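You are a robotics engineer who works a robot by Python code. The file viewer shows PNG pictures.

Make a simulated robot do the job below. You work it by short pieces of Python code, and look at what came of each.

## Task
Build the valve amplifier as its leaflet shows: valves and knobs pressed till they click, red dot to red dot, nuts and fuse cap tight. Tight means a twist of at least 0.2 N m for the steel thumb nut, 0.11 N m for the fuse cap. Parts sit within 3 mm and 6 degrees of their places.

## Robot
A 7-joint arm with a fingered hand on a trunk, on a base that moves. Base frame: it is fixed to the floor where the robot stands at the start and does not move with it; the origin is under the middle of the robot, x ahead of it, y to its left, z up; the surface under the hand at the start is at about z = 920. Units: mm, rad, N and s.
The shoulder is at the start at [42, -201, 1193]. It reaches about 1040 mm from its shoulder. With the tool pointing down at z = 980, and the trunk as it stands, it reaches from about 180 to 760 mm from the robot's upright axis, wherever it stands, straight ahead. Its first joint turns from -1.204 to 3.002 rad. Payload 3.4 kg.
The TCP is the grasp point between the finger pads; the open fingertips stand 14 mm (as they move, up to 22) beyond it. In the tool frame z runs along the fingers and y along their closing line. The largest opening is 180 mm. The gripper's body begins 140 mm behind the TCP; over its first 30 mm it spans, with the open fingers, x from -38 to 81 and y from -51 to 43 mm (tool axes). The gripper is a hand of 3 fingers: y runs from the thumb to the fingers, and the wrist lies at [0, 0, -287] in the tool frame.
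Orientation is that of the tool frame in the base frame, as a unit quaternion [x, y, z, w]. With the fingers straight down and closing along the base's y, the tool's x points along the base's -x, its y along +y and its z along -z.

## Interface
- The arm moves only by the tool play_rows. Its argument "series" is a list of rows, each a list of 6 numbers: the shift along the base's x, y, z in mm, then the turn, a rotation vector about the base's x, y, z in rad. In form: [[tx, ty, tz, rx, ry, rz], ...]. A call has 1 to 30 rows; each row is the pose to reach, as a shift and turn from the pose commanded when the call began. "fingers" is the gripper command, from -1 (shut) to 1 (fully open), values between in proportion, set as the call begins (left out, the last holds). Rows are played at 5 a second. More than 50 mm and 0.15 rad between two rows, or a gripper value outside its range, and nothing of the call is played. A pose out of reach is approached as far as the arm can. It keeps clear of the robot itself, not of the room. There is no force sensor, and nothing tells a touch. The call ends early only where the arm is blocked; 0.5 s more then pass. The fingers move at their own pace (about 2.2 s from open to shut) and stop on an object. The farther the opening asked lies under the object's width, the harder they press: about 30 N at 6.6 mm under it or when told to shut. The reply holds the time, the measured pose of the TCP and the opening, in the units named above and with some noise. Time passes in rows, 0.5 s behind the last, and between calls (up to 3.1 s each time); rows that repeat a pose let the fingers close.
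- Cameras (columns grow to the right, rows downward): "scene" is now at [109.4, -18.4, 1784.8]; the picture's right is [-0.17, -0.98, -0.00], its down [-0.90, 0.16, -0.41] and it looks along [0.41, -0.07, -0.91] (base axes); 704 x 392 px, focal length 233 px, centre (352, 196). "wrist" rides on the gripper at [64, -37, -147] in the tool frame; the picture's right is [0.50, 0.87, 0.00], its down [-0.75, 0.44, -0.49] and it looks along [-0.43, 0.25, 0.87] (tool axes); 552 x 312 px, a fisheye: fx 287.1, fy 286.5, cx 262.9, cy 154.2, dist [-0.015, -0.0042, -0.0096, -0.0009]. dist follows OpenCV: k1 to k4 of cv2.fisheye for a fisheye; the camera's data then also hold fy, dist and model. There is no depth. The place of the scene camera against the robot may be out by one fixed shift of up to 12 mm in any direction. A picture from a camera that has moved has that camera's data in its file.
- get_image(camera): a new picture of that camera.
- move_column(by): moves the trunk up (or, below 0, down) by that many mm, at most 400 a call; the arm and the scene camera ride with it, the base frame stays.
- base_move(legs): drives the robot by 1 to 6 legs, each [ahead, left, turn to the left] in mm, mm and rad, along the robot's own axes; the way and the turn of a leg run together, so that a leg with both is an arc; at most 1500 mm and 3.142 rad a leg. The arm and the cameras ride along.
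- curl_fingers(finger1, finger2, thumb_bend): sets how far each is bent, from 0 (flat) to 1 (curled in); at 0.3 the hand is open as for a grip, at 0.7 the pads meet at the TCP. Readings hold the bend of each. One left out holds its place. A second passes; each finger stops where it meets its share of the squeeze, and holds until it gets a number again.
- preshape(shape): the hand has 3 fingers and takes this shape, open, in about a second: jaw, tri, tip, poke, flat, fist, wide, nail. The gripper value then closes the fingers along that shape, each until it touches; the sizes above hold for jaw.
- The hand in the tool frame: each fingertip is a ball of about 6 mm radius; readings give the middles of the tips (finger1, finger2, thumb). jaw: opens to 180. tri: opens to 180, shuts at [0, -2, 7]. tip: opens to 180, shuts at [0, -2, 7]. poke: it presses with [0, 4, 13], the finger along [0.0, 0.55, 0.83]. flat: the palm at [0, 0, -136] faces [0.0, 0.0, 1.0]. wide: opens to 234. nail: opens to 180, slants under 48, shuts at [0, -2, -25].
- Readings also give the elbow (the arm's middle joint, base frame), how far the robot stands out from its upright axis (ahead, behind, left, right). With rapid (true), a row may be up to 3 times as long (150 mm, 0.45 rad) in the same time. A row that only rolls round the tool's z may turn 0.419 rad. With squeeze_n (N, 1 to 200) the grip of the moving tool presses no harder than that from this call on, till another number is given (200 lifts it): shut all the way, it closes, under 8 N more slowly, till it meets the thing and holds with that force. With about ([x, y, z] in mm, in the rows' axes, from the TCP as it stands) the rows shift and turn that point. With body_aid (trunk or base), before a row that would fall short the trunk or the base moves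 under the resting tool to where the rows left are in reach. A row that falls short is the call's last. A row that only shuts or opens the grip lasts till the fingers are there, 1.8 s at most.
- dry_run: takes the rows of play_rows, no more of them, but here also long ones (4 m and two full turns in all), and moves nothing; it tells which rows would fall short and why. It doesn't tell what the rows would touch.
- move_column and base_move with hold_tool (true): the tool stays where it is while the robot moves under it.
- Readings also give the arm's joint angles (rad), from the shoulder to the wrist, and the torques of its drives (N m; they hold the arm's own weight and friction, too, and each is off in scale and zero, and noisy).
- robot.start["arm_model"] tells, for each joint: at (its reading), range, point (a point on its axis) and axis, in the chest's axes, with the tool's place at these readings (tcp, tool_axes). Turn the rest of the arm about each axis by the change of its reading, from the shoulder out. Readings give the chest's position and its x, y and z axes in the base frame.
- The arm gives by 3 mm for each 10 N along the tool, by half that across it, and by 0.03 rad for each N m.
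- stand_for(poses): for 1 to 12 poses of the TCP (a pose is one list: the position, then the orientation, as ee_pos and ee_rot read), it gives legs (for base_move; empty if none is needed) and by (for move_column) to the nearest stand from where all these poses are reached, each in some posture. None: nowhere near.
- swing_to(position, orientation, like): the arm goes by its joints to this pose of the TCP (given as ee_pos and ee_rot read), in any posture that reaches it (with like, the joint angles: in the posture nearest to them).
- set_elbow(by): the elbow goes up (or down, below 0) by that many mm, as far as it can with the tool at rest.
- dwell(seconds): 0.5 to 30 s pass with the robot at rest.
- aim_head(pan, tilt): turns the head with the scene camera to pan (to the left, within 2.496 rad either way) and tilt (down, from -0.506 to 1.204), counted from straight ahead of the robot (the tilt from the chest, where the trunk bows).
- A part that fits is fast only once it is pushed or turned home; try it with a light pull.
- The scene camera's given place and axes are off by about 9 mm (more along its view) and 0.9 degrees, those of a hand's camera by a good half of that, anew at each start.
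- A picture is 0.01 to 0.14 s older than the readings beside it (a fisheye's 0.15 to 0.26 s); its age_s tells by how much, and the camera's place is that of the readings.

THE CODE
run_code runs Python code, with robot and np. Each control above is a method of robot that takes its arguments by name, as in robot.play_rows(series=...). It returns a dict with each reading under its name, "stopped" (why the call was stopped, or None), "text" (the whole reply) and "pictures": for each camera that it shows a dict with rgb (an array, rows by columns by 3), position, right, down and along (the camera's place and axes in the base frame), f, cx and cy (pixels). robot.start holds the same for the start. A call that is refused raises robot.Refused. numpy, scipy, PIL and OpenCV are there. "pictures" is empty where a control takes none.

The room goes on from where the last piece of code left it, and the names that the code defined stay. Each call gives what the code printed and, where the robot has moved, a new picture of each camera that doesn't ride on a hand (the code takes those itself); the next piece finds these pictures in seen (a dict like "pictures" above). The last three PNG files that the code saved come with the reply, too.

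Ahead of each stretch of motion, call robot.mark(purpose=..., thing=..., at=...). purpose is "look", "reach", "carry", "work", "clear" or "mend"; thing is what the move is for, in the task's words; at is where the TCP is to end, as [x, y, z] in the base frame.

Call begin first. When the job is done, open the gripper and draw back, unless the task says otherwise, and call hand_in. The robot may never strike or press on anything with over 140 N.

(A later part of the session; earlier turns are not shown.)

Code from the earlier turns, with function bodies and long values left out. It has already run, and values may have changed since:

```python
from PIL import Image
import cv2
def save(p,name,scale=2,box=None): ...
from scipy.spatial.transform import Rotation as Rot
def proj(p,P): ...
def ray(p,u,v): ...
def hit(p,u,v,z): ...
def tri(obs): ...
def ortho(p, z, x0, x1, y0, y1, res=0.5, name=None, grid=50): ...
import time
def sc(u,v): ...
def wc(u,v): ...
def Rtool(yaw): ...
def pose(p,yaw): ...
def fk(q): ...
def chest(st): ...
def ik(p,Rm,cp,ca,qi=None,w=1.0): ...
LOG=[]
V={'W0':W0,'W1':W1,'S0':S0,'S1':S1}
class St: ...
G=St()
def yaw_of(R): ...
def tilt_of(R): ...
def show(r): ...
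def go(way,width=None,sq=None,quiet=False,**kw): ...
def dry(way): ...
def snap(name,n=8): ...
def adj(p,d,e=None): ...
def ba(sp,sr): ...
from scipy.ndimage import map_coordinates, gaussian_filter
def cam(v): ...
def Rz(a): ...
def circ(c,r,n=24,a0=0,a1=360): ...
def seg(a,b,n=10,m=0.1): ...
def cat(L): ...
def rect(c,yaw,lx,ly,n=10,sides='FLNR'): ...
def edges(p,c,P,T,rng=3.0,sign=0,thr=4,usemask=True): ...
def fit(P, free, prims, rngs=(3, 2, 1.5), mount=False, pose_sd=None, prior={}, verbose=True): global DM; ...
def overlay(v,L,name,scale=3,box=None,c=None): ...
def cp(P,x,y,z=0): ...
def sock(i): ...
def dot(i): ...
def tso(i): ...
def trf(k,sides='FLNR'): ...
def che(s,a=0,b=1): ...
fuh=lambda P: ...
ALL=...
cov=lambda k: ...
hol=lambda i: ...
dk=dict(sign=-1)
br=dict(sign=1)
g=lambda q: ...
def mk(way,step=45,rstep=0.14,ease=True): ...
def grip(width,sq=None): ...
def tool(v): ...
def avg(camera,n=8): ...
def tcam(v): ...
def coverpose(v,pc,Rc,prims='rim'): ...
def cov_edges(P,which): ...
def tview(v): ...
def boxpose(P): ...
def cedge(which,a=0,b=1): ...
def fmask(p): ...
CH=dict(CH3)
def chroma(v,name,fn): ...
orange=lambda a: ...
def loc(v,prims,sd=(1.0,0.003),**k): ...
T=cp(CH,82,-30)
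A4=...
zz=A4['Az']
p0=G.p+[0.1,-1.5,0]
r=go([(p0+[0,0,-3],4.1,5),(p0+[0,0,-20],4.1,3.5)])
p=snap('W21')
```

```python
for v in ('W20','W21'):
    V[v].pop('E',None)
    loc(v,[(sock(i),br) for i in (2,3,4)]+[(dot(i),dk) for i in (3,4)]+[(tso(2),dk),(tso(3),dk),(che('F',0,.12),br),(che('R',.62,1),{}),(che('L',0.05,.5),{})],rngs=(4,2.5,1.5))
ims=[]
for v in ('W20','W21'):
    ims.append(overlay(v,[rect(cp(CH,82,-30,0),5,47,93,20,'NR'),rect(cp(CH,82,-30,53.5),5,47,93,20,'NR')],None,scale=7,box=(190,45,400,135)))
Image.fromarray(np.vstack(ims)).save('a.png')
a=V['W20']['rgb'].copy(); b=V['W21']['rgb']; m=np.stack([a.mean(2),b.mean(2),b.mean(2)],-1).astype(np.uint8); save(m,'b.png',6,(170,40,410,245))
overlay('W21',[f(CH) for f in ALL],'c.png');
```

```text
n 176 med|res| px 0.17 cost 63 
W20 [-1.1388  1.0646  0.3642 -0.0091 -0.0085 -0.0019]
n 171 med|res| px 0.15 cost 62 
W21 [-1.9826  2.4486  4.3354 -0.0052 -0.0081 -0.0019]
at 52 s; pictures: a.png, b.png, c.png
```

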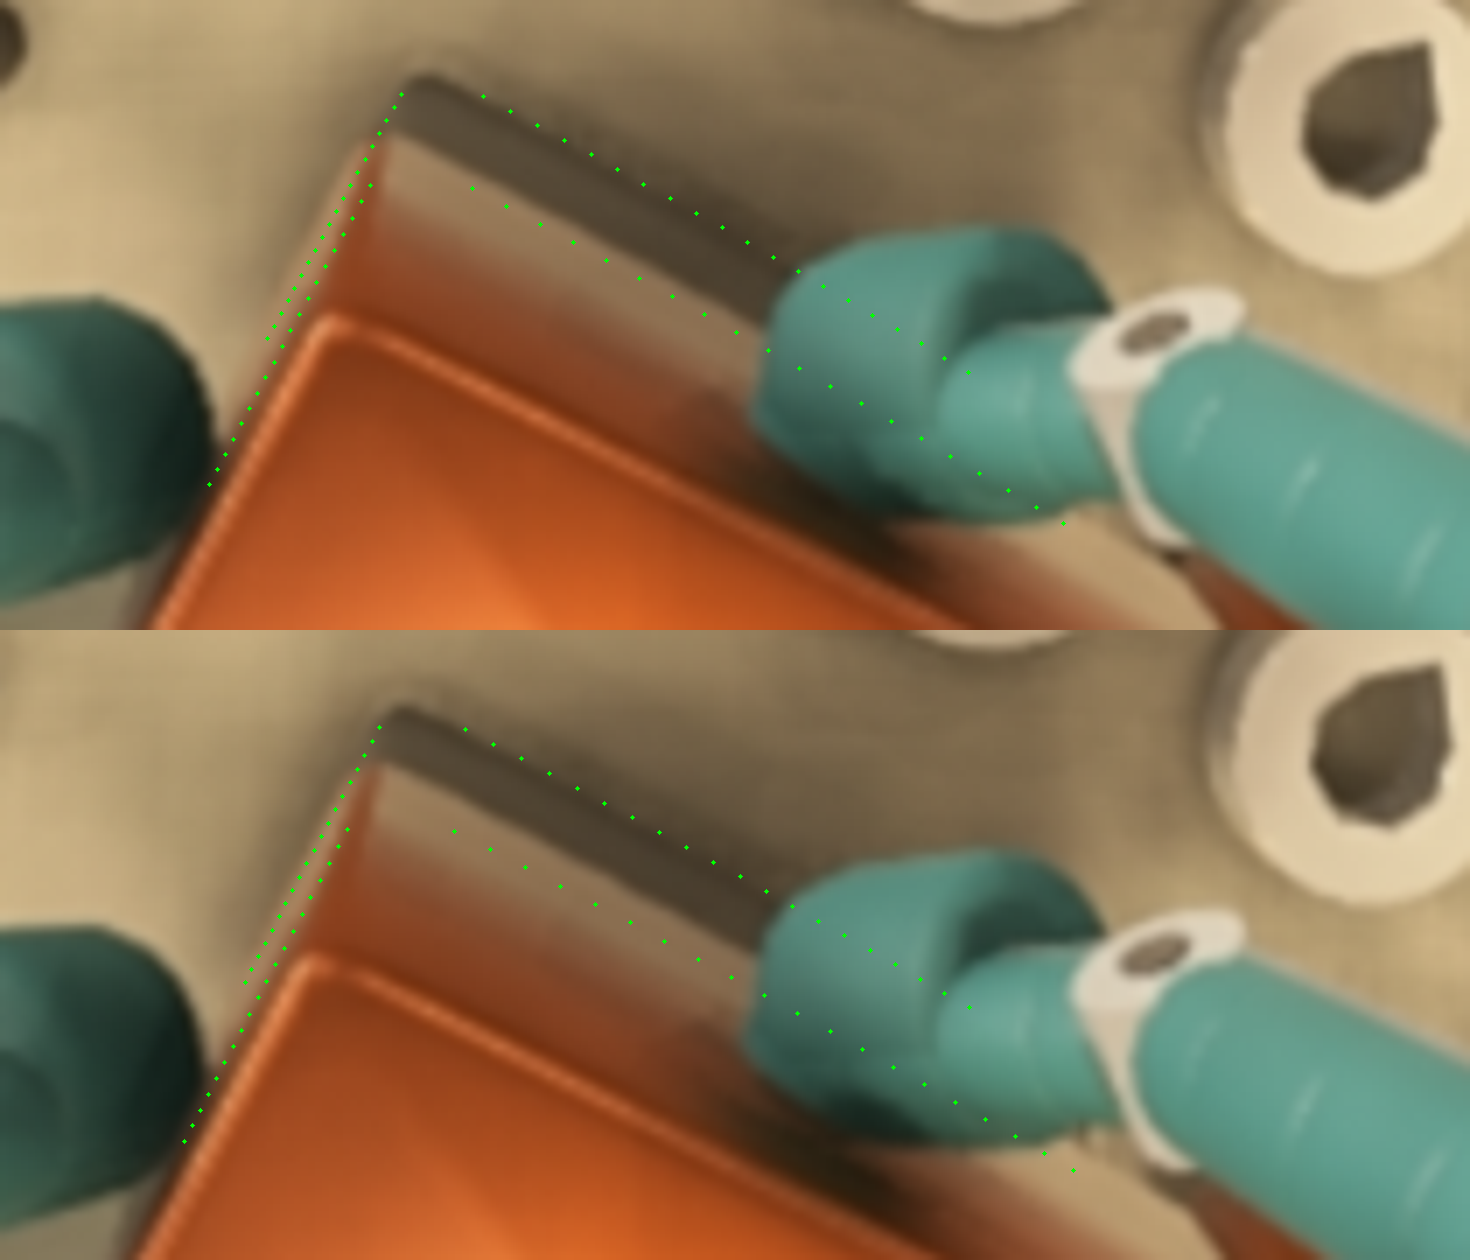

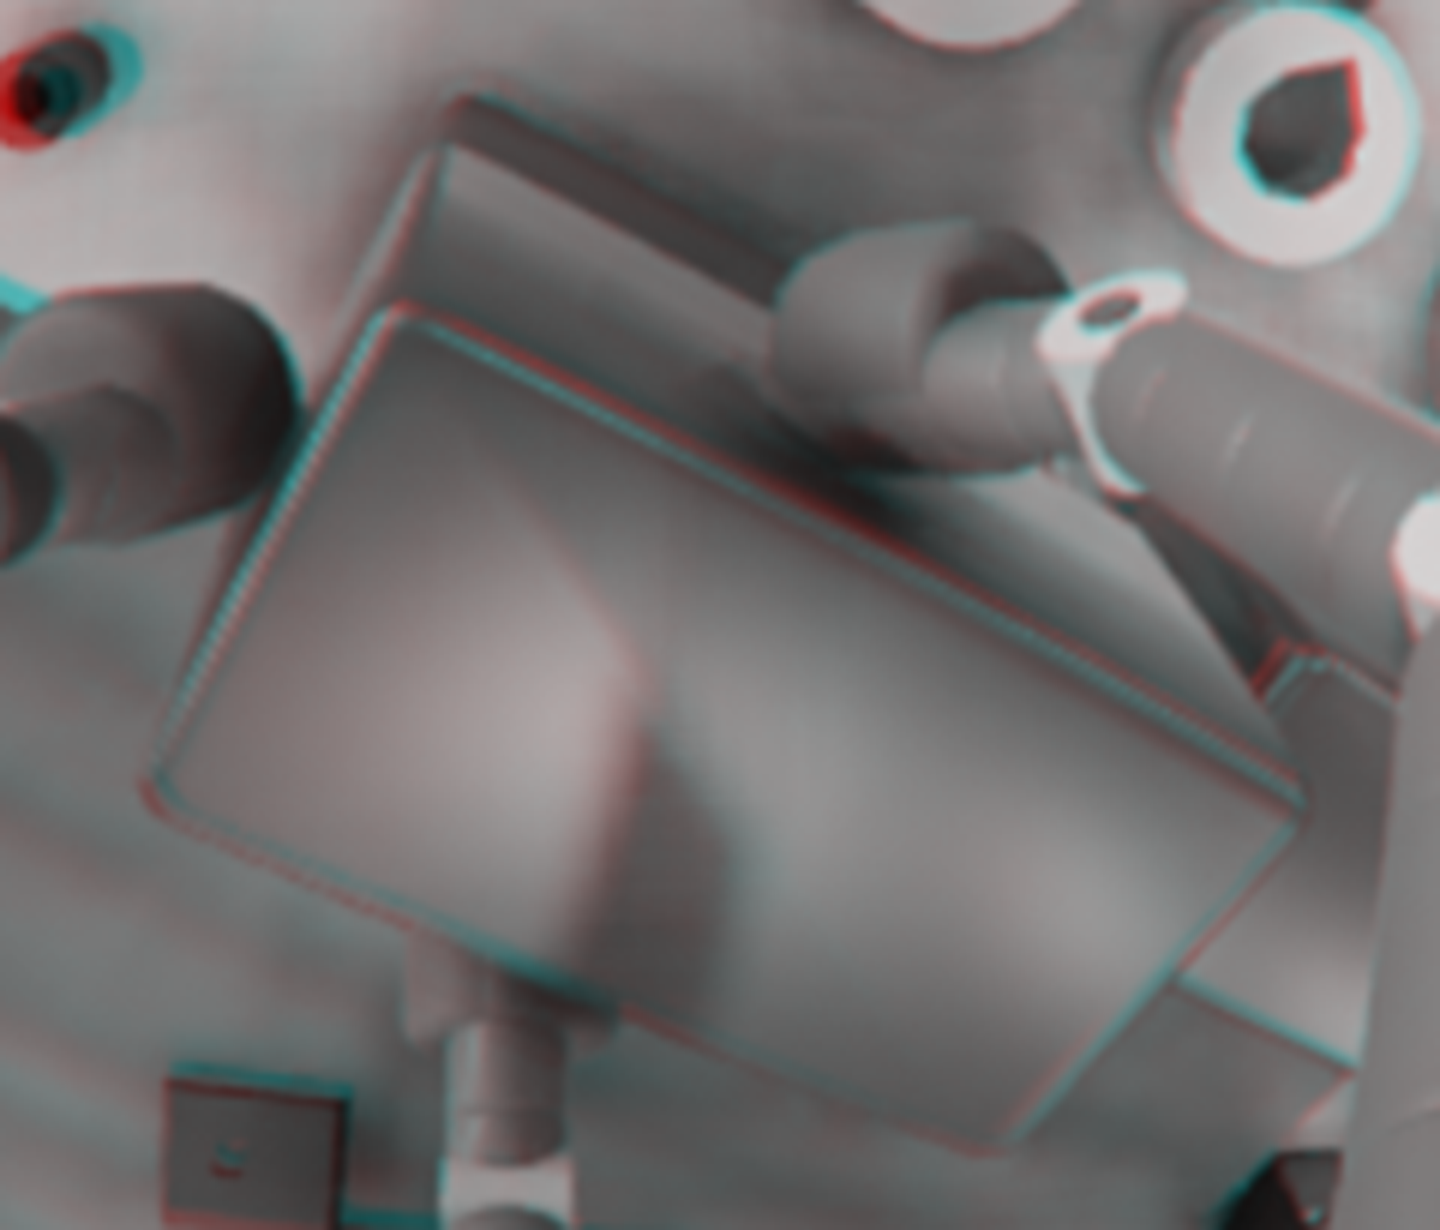

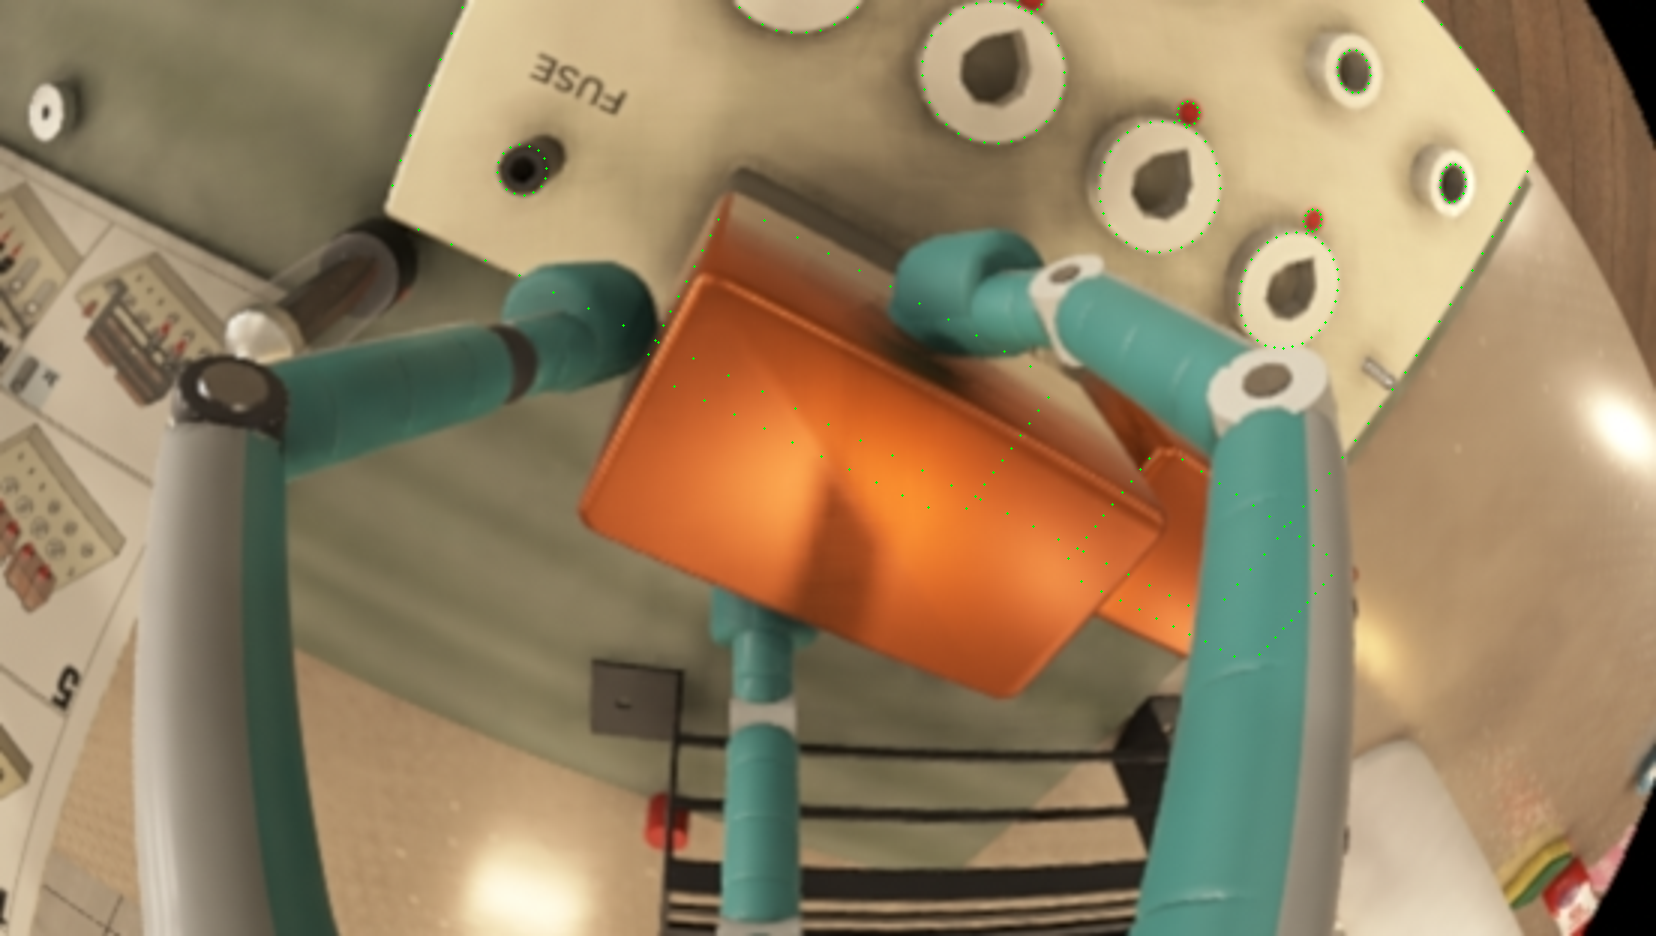

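```python
def che2(v,s,a=0,b=1):
    C=V[v]['position']
    def f(P):
        rho=P['rho']; Pq=dict(P); Pq['xF']-=rho;Pq['xN']+=rho;Pq['yL']-=rho;Pq['yR']+=rho;Pq['z']-=rho
        X,T=che(s,a,b)(Pq); out=Rz(P['yaw'])@{'F':[1,0,0],'N':[-1,0,0],'L':[0,1,0],'R':[0,-1,0]}[s]
        n=np.cross(T,X-C); n/=np.linalg.norm(n,axis=1)[:,None]; n*=np.sign(n@(out+[0,0,1]))[:,None]
        return X+rho*n,T
    return f
CH['rho']=2.0
def chp(v,so=(),do=(),ts=(),ed=()):
    return [(v,sock(i),br) for i in so]+[(v,dot(i),dk) for i in do]+[(v,tso(i),dk) for i in ts]+[(v,che2(v,*e),{}) for e in ed]
PR3=chp('W0',(2,3,4),(1,2,3,4),(),[('N',.1,1),('L',0,.6)])+[('W0',hol(i),dk) for i in (1,2,3)]
PR3+=chp('W1',(2,3,4),(3,4),(2,),[('F',0,.2),('R',.6,1),('L',.5,.85)])
PR3+=chp('W2',(1,2,3,4),(1,2,3,4),(1,2,3),[('F',0,.25),('R',.1,1),('N',.3,1),('L',0,.6)])
PR3+=chp('W3',(1,2,3,4),(2,3,4),(),[('F',0,.8),('N',0,.3)])+[('W3',hol(i),dk) for i in (1,2,3)]
for v in ('W6','W7','W8'): PR3+=chp(v,(2,3),(),(1,3),[('N',.15,.5),('L',0,.25)])
for v in ('W12','W13','W14','W15'): PR3+=chp(v,(3,),(),(2,3),[('N',.7,.98),('L',.33,.55)] )
PR3+=chp('W16',(),(),(2,),[('N',.7,.98),('L',.2,.6)])
for v in ('W20','W21'): PR3+=chp(v,(2,3,4),(3,4),(2,3),[('F',0,.12),('R',.62,1),('L',.05,.5)])
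PR3+=chp('W17',(1,2,3,4),(1,2,3,4),(1,2,3),[('N',0.05,.9)])+[('W17',hol(3),dk)]
for v in ('W13','W14','W15'): V[v].pop('E',None)
F3=['x','y','yaw','z','sh','sr','dx','dr','tx','ty0','th','tir','xF','xN','yL','yR','rho','h1x','h1y','h3x','h3y','hz','hr']
t=time.time(); CH4=fit(CH,F3,PR3,mount=True,pose_sd=(0.8,0.003),rngs=(4,2.5,1.5),prior=dict(rho=1.5)); print(time.time()-t)
```

```text
n 2064 med|res| px 0.10 cost 410 x=411.03(0.60) y=407.11(0.54) yaw=5.01(0.10) z=978.77(3.31) sh=11.37(0.08) sr=19.94(0.02) dx=-25.31(0.06) dr=3.79(0.04) tx=-71.98(0.07) ty0=5.06(0.07) th=11.79(0.14) tir=6.92(0.02) xF=120.69(0.19) xN=-121.04(0.24) yL=171.03(0.24) yR=-170.88(0.15) rho=5.00(0.46) h1x=438.85(0.70) h1y=148.55(0.64) h3x=448.52(0.79) h3y=38.18(0.64) hz=943.05(3.38) hr=7.52(0.04)
mount [4.4513 1.7994 1.0613 0.0031 0.0016 0.0023] [0.5975 1.7027 2.8709 0.0012 0.0015 0.0018]
W0 [-0.0225 -0.4122  3.031  -0.0007  0.0008  0.0006]
W1 [ 1.0065 -2.0018 -0.7072  0.0028  0.0003 -0.0026]
W12 [-0.448   0.1859  0.0252 -0.0012 -0.0006 -0.0049]
W13 [0.0544 0.1368 1.4996 0.0021 0.0032 0.0026]
W14 [ 0.2577 -1.3272  4.0625  0.0008 -0.0005  0.0011]
W15 [ 0.35   -0.962   1.0456  0.0004  0.0005  0.0004]
W16 [ 0.1597  0.1669 -1.003   0.     -0.0019 -0.0003]
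W17 [ 0.1519  1.2187 -0.9327  0.003   0.0039  0.0079]
W2 [ 0.4155 -0.3229 -0.3448 -0.001  -0.001  -0.0014]
W20 [-0.1537  0.4594 -1.5743 -0.0054 -0.0013 -0.0012]
W21 [-0.8838  1.8699  2.3605 -0.0015 -0.0003 -0.0009]
W3 [-0.2702 -0.4272  0.4908  0.0001  0.0003 -0.0047]
W6 [-0.2621  0.9188  0.1169 -0.0026  0.0036  0.003 ]
W7 [-0.0748  0.4097 -1.1745  0.0027 -0.0026  0.0015]
W8 [-0.1881 -0.1653 -2.4679 -0.0008  0.0004  0.    ]
36.540024757385254
at 52 s; pictures: none, as the robot has not moved
```

```python
DM=G.last[0].copy()
for v,e in G.last[1].items(): V[v]['E']=e.copy()
CH=dict(CH4)
def ortho_c(v,z,x0,x1,y0,y1,res,grid=10):
    c=cam(v) if isinstance(v,str) else v
    xs=np.arange(x1,x0,-res); ys=np.arange(y1,y0,-res); X,Y=np.meshgrid(xs,ys,indexing='ij')
    Pw=np.stack([X,Y,np.full_like(X,z)],-1)@Rz(CH['yaw']).T+[CH['x'],CH['y'],CH['z']]
    uv=proj(c,Pw).astype(np.float32); im=np.ascontiguousarray(cv2.remap(c['rgb'],uv[...,0],uv[...,1],cv2.INTER_CUBIC))
    for x in np.arange(np.ceil(x0/grid)*grid,x1,grid):
        r=int(round((x1-x)/res)); cv2.putText(im,str(int(x)),(2,r+4),0,0.4,(0,255,255),1)
        for y in np.arange(np.ceil(y0/grid)*grid,y1,grid): cv2.drawMarker(im,(int(round((y1-y)/res)),r),(0,255,255),0,5,1)
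    for y in np.arange(np.ceil(y0/grid)*grid,y1,grid): cv2.putText(im,str(int(y)),(int(round((y1-y)/res))-10,12),0,0.4,(0,255,255),1)
    return im
Image.fromarray(np.vstack([ortho_c('W21',z,45,80,-90,30,0.09,5) for z in (0,53.5)]+[ortho_c('W1',0,45,80,-90,30,0.09,5)])).save('a.png')
print(Rz(-5)@(cam('W21')['position']-[CH['x'],CH['y'],CH['z']]))
```

```text
[ 17.08174377 -85.19006911 243.50000355]
at 52 s; pictures: a.png
```

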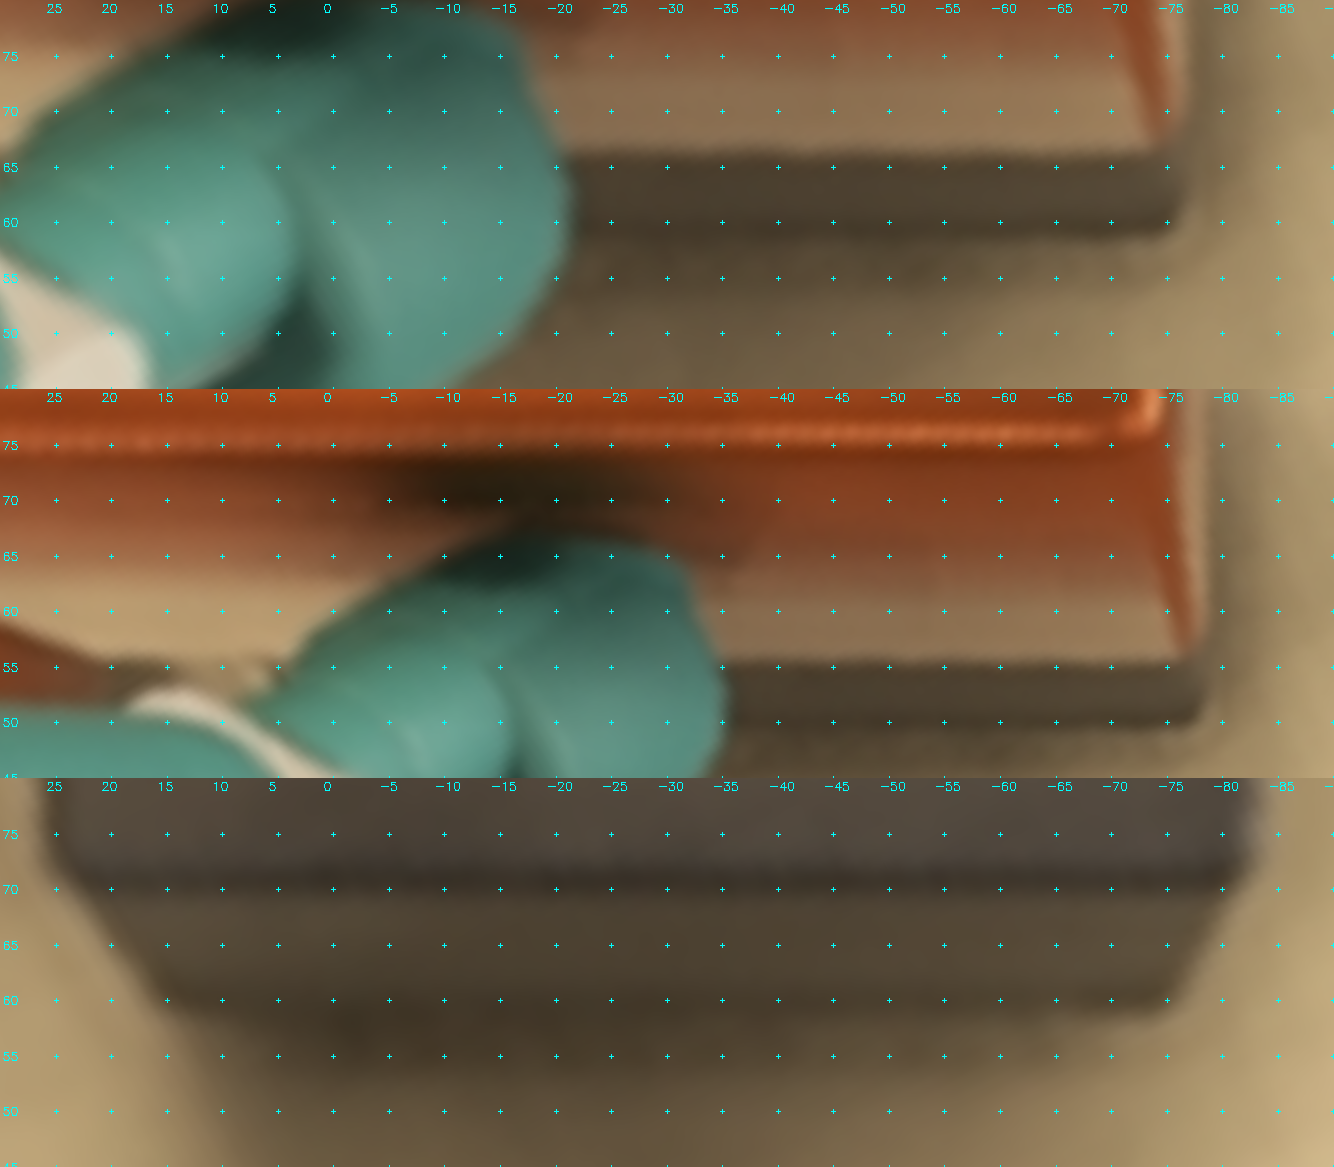

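```python
def mk(way,step=45,rstep=0.14,ease=True):
    rows=[];p0,R0=G.p,G.R
    for j,w in enumerate(way):
        p1=np.array(w[0],float); R1=w[1] if isinstance(w[1],Rot) else Rtool(w[1]); st=w[2] if len(w)>2 else step
        dv=(R1*R0.inv()).as_rotvec(); rs=w[3] if len(w)>3 else rstep
        L=np.linalg.norm(p1-p0); A=np.linalg.norm(dv)
        n=max(1,int(np.ceil(max(L/st,A/rs)-1e-6))); fr=list(np.arange(1,n+1)/n)
        if ease and j==len(way)-1 and (L>0.01 or A>1e-4):
            fr=fr[:-1]+([1-0.2/n,1-0.01/n,1-0.001/n,1] if (L/n>8 or A/n>0.04) else [1-0.05/n,1-0.005/n,1])
        for f in fr:
            p=p0+(p1-p0)*f; R=Rot.from_rotvec(dv*f)*R0
            rows.append([float(v) for v in np.r_[p-G.p,(R*G.R.inv()).as_rotvec()]])
        p0,R0=p1,R1
    return rows,p0,R0
def go(way,width=None,sq=None,quiet=False,ease=True,**kw):
    rows,p1,R1=mk(way,ease=ease)
    if width is not None: kw['fingers']=float(np.clip(width/90-1,-1,1))
    if sq is not None: kw['squeeze_n']=sq
    r=robot.play_rows(series=rows,**kw); G.p,G.R,G.r=p1,R1,r; LOG.append((p1,R1,{k:v for k,v in r.items() if k!='pictures'}))
    if not quiet: show(r)
    if r['stopped']: print(r['text'])
    return r
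robot.mark(purpose='mend',thing='second transformer cover',at=[498,358,1066])
p0=G.p+Rz(5)@[-0.9,-1.5,0]
r=go([(G.p+[0,0,12],4.1,6),(p0+[0,0,12],4.1),(p0+[0,0,1],4.1,3)]); print(r['fingertips'],r['joint torques'])
p=snap('W22'); save(p,'a.png',3)
```

```text
t 53.4 pos [497.6, 358.7, 1065.5] err [-0.2  0.8 -1.5] yaw 3.8 tilt [-0.11 -0.  ] w 55.9 bend [0.57, 0.57, 0.59] q [ 2.1   0.73 -1.76  1.7  -1.23  1.65  2.52] elb [341.5, 42.3, 1318.7]  
[[32.0, 17.1, 6.2], [-31.5, 18.0, 7.4], [-0.3, -28.5, 6.1]] [25.7, -2.07, 6.6, -3.93, 0.57, 0.05, 0.18]
at 53 s; pictures: scene, a.png
```

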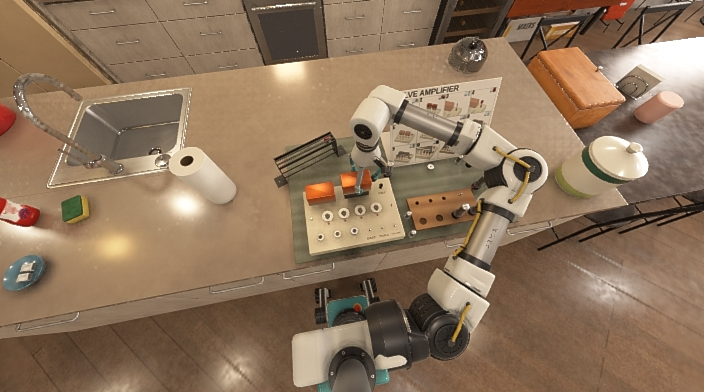

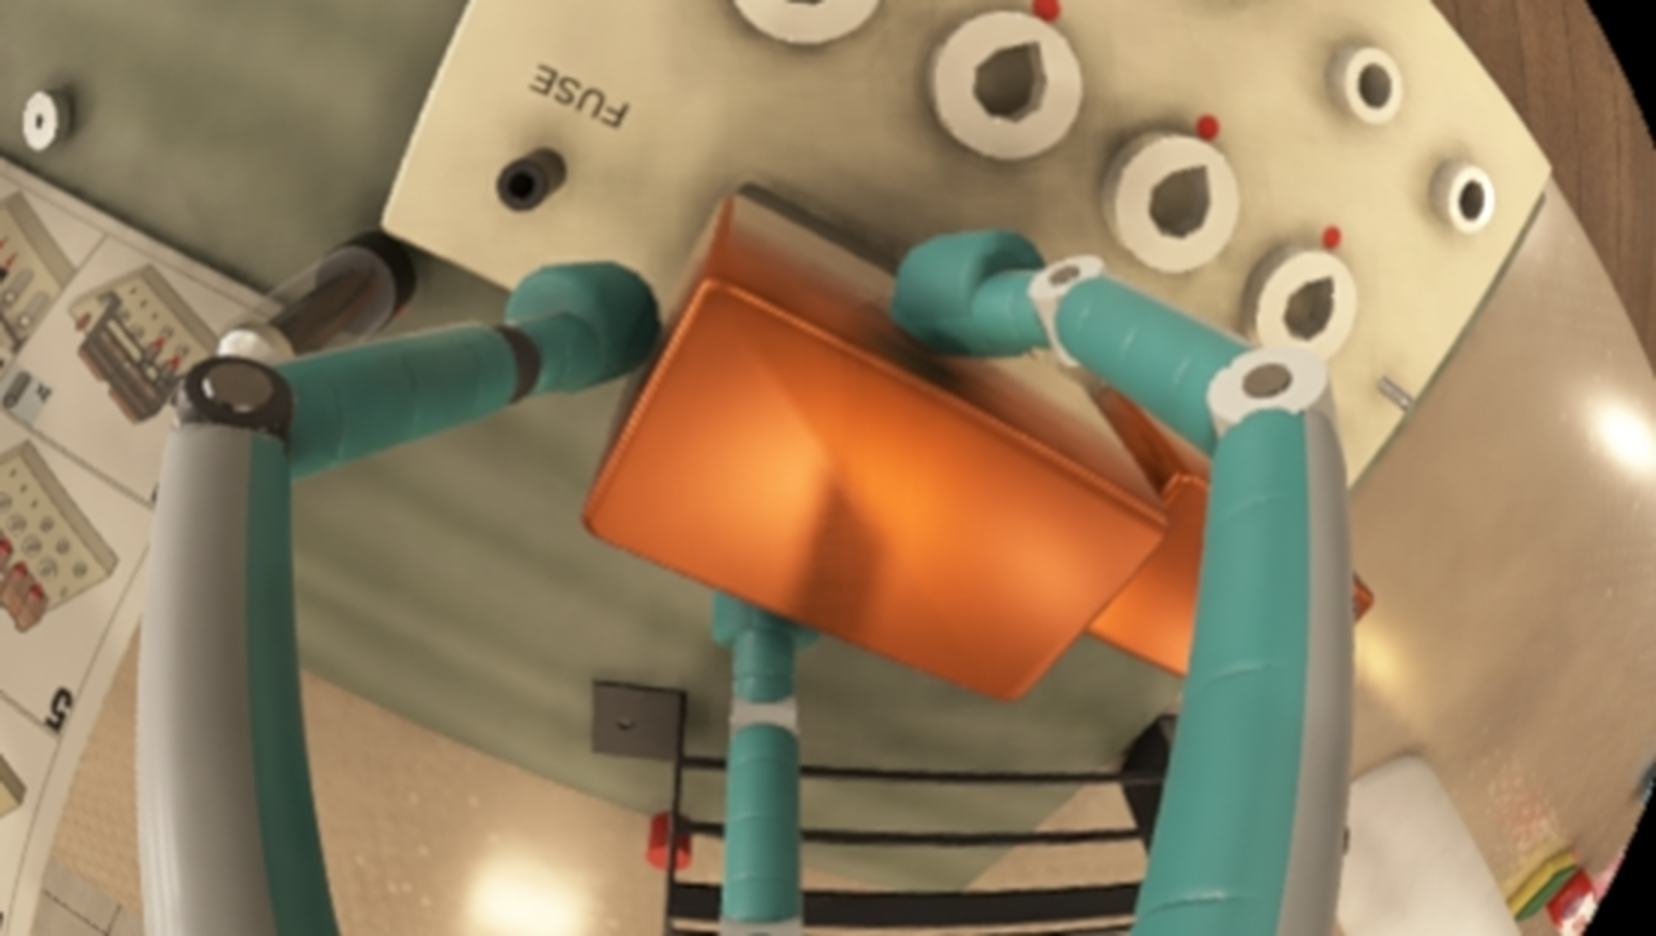

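```python
robot.mark(purpose='carry',thing='second transformer cover',at=[498,358,1018])
r=go([((G.p[0],G.p[1],1028),4.1,10),((G.p[0],G.p[1],1017.5),4.1,3.5)]); print(r['fingertips'],r['joint torques'])
p=snap('W23'); overlay('W23',[rect(cp(CH,82,-30,0),5,54,100,20,'NR')],'a.png');
```

```text
t 55.3 pos [498.7, 358.7, 1019.2] err [0.9 0.8 1.7] yaw 4.0 tilt [0.11 0.  ] w 55.9 bend [0.57, 0.57, 0.59] q [ 2.04  0.74 -1.8   1.75 -1.28  1.56  2.54] elb [342.8, 37.6, 1302.1]  
[[32.0, 17.1, 6.2], [-31.5, 18.0, 7.4], [-0.3, -28.5, 6.1]] [23.85, -2.24, 6.33, -3.3, 0.41, -0.33, 0.06]
at 55 s; pictures: scene, a.png
```

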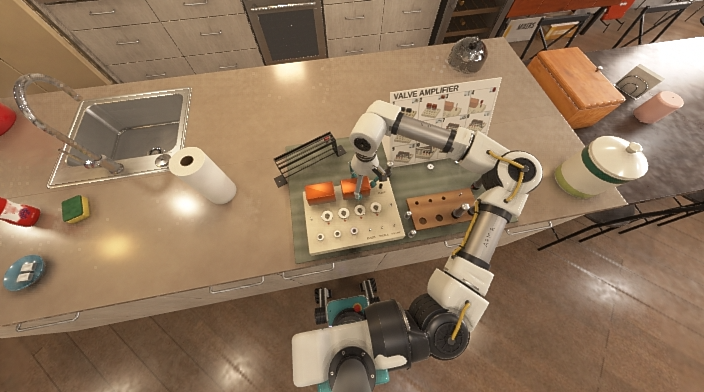

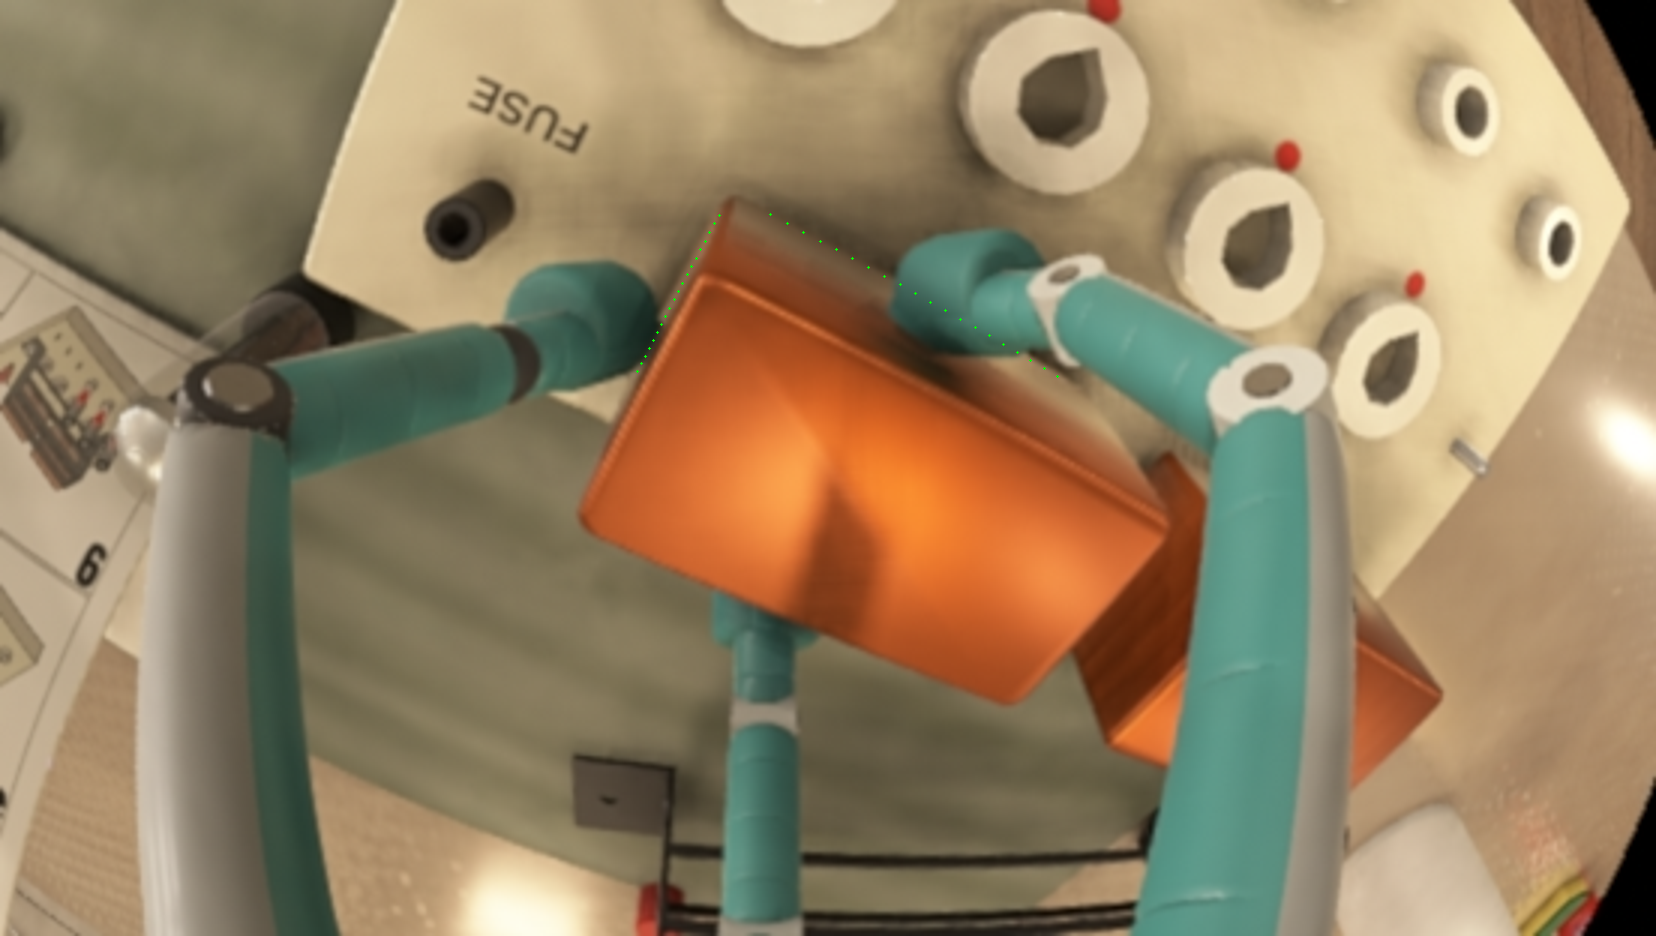

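```python
for v in ('W22','W23'):
    loc(v,[q[1:] for q in chp(v,(2,3,4),(3,4),(2,3),[('F',0,.12),('R',.62,1),('L',.05,.5)])],rngs=(4,2.5,1.5))
fin=lambda P:circ(cp(P,P['fx'],P['fy'],P['fhh']),P['fir'],16)
def arc_away(v,cf,rk,half=70,n=12,toward=False):
    def f(P):
        c=cf(P); d=c-V[v]['position']; a=np.degrees(np.arctan2(d[1],d[0]))+(180 if toward else 0); return circ(c,P[rk],n,a-half,a+half)
    return f
ftop=lambda P:cp(P,P['fx'],P['fy'],P['fhh']); fbot=lambda P:cp(P,P['fx'],P['fy'],0)
CH.update(fir=3.5,fx=82,fy=-130,fhh=22,fr=6.3)
prs=[]
for v in ('W2','W3','W20','W22','W23'): prs+=[(v,arc_away(v,ftop,'fr',80),dk),(v,arc_away(v,fbot,'fr',70,toward=True),dk)]
prs+=[(v,fin,dict(sign=-1,thr=3)) for v in ('W22','W23')]
CH=fit(CH,['fx','fy','fhh','fr','fir'],prs,rngs=(3,2,1.5))
overlay('W23',[fuh(CH),fin(CH),circ(fbot(CH),CH['fr'])],'a.png',box='auto')
ims=[np.array(Image.fromarray(V[v]['rgb']).crop(b).resize((480,480),Image.BICUBIC)) for v,b in [('W0',(282,50,322,90)),('W18',(305,0,345,40)),('W19',(303,0,343,40))]]
Image.fromarray(np.hstack(ims)).save('b.png')
print(tri([(cam('W0'),*wc(909,214)),(cam('W18'),*wc(993,-2))]),hit(cam('W0'),*wc(903,207),943),hit(cam('W18'),*wc(965,0),943))
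```

```text
n 175 med|res| px 0.08 cost 31 
W22 [-0.0519  2.3575  0.1207  0.      0.0002 -0.0013]
n 177 med|res| px 0.09 cost 28 
W23 [-0.3357  1.14   -0.4554 -0.001   0.0009 -0.0009]
n 152 med|res| px 0.11 cost 26 fx=81.87(0.05) fy=-128.00(0.04) fhh=22.04(0.16) fr=6.66(0.04) fir=3.48(0.05)
box (126, 44, 185, 101) scale 14.000
(array([453.57366704, -26.43475829, 963.36077429]), [[0.3, 0.1], [-0.8, -0.3]]) [454.72367853 -26.24733481 943.        ] [454.08348779 -26.92992306 943.        ]
at 55 s; pictures: a.png, b.png
```

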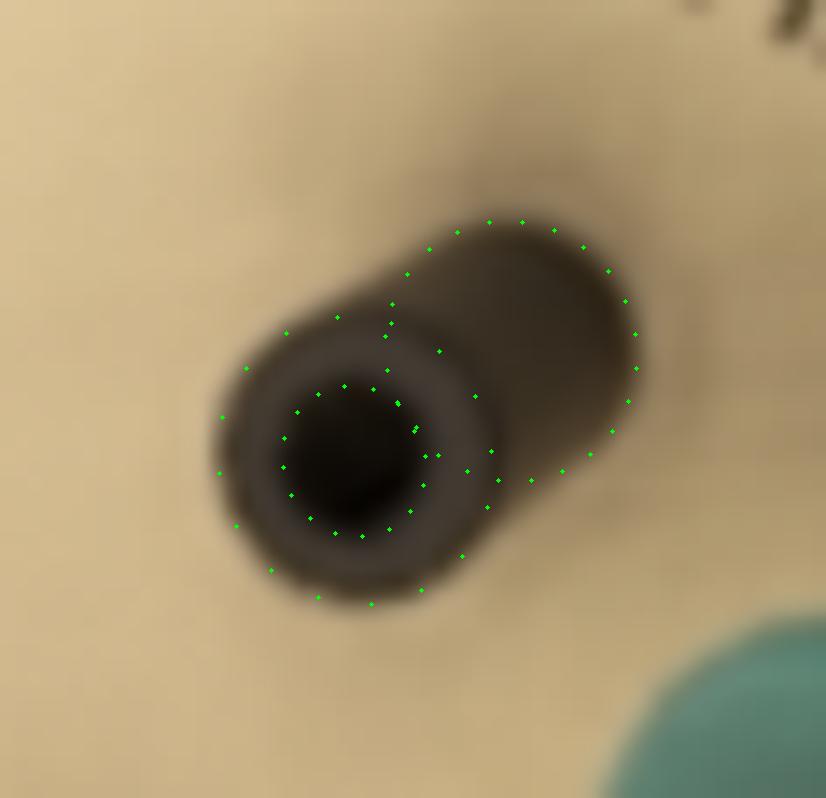

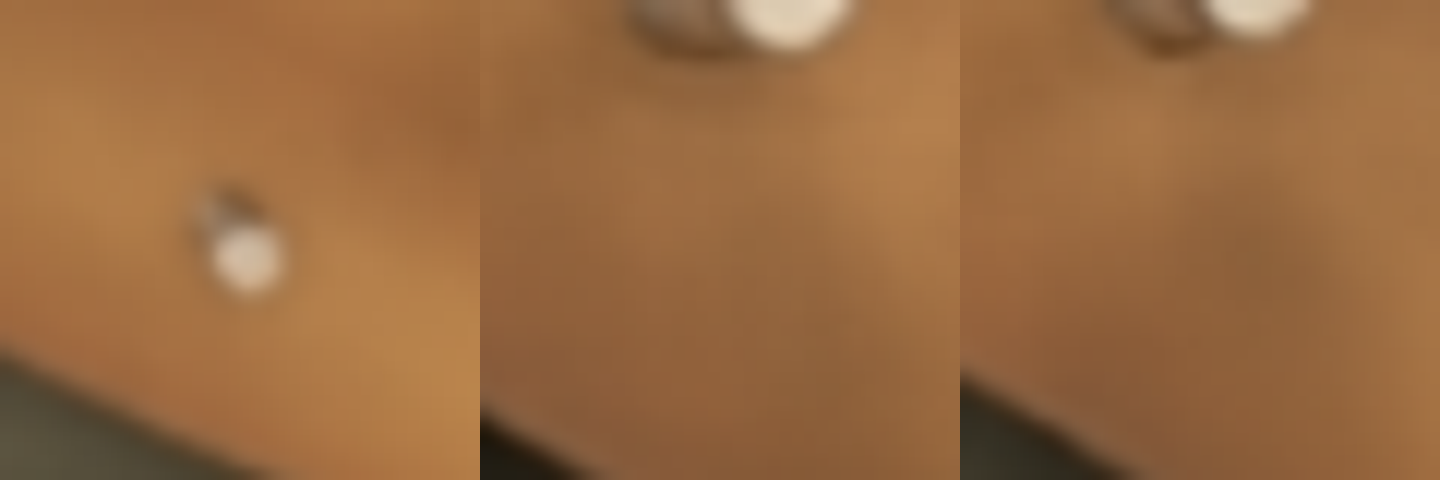

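```python
robot.mark(purpose='clear',thing='second transformer cover',at=[498,358,1075])
r=grip(80)
r=go([((G.p[0],G.p[1],1068),4.1,30)],ease=False)
robot.mark(purpose='reach',thing='fuse',at=[454,-26,965])
r=go([((492,310,1085),0),((458,10,1075),-26),((454,-26.5,1040),-28),((454,-26.5,1000),-28,25)],width=30)
p=snap('W24'); save(p,'a.png',3); print(r['fingertips'])
```

```text
t 56.7 pos [497.4, 358.9, 1018.2] err [-0.4  1.   0.7] yaw 4.0 tilt [-0.12  0.11] w 79.6 bend [0.52, 0.52, 0.52] q [ 2.04  0.74 -1.8   1.75 -1.28  1.56  2.54] elb [342.8, 37.6, 1302.1]  
t 57.6 pos [495.2, 359.4, 1066.6] err [-2.6  1.5 -1.4] yaw 4.0 tilt [-0.12  0.11] w 79.6 bend [0.52, 0.52, 0.52] q [ 2.1   0.73 -1.76  1.7  -1.23  1.64  2.52] elb [341.3, 43.8, 1321.5]  
t 60.9 pos [452.5, -26.6, 998.6] err [-1.5 -0.1 -1.4] yaw -27.9 tilt [-0.28 -0.17] w 28.9 bend [0.63, 0.63, 0.63] q [ 2.09  1.52 -1.79  1.66 -1.54  1.8   2.26] elb [123.4, -123.2, 1211.2]  
[[17.9, 10.9, 7.5], [-18.0, 11.2, 7.7], [-0.2, -20.6, 7.4]]
at 61 s; pictures: scene, a.png
```

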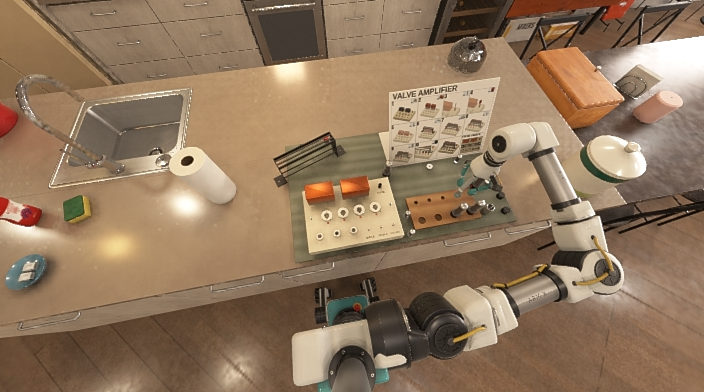

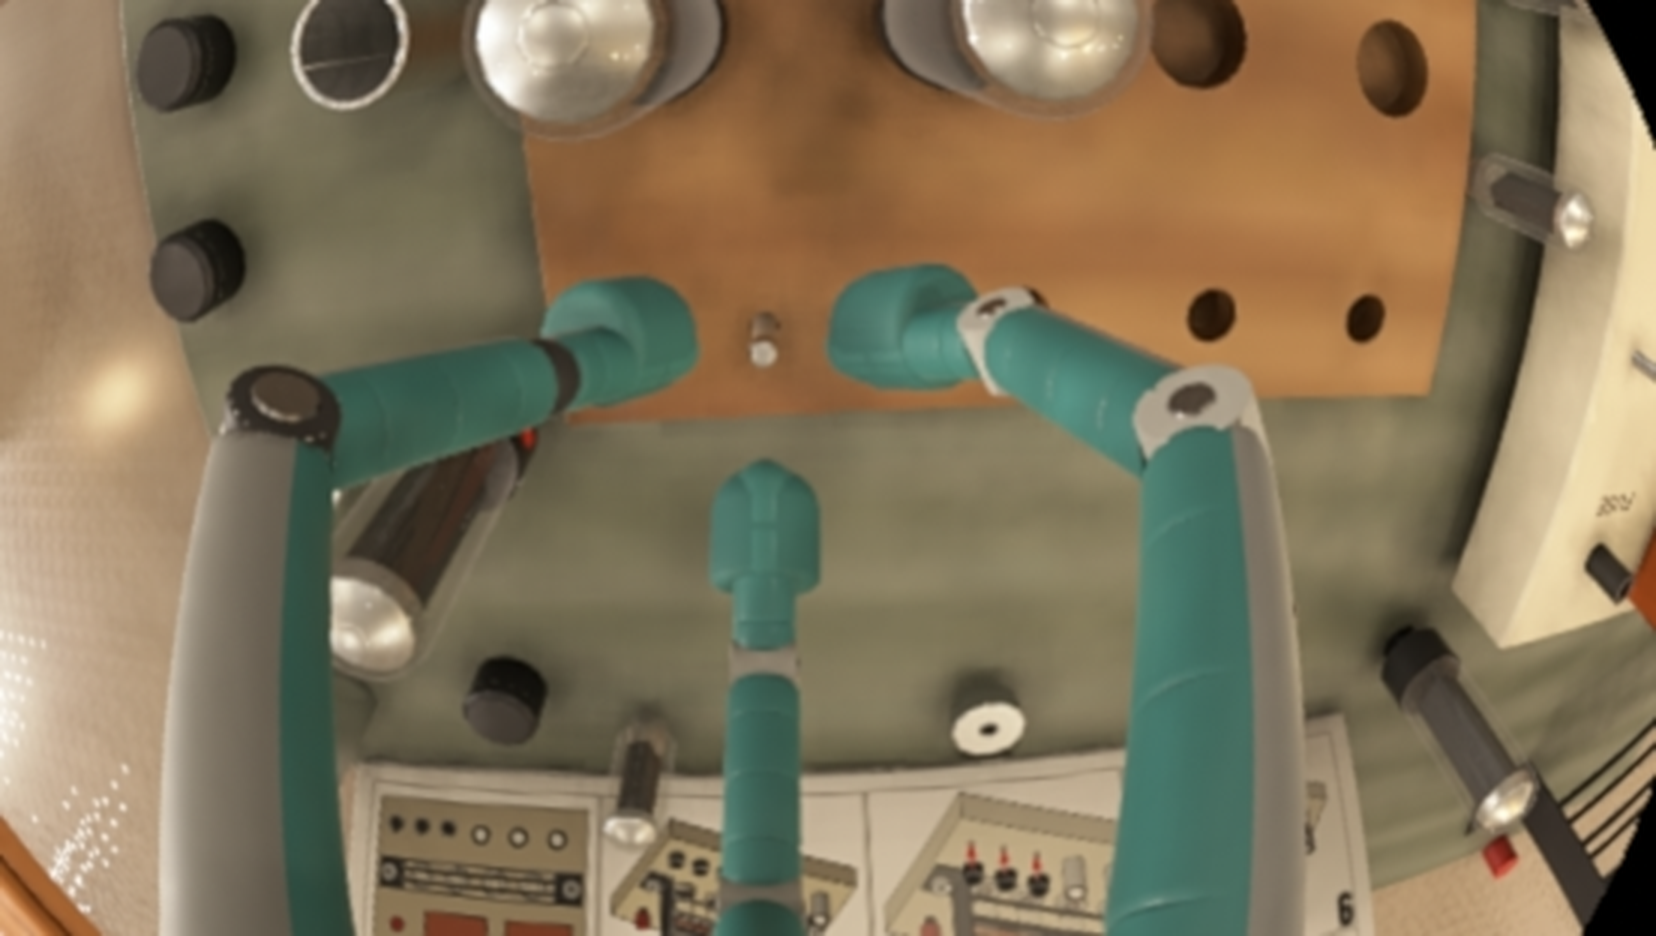

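```python
F=dict(x=454,y=-26.5,z=963,r=3.1)
ft=lambda P:circ([P['x'],P['y'],P['z']],P['r'],16)
X=hit(cam('W24'),*wc(763,353),963); F['x'],F['y']=X[:2]
F=fit(F,['x','y','r'],[('W24',ft,br)],rngs=(2,1.5))
tp,R=tool('W24'); print(tp,tilt_of(R),G.p,hit(cam('W24'),*wc(765,325),943))
overlay('W24',[ft(F),circ([F['x'],F['y'],943],3.5)],'a.png',box='auto')
q=R.inv().apply(np.array([F['x'],F['y'],963])-tp); print(q)
tgt=G.p+np.array([F['x']-tp[0],F['y']-tp[1],965.5-G.p[2]])
r=go([(tgt,-28,12)],width=18)
p=snap('W25'); save(p,'b.png',8,(190,80,330,200)); print(r['fingertips'])
```

```text
n 16 med|res| px 0.09 cost 1 x=453.40(0.08) y=-27.69(0.08) r=2.89(0.06)
[451.64060498 -26.34379353 999.38334648] [-0.28 -0.26] [ 454.   -26.5 1000. ] [453.64438598 -27.83993213 943.        ]
box (234, 88, 274, 136) scale 14.000
[-2.26571676 -0.13667928 36.3801935 ]
t 62.2 pos [455.2, -26.1, 966.3] err [-0.6  1.7  0.8] yaw -27.9 tilt [-0.28 -0.17] w 17.5 bend [0.66, 0.66, 0.66] q [ 2.04  1.53 -1.82  1.66 -1.55  1.72  2.26] elb [118.1, -123.5, 1205.5]  
[[13.6, 7.8, 6.9], [-13.0, 7.2, 6.7], [0.0, -15.3, 7.1]]
at 62 s; pictures: scene, a.png, b.png
```

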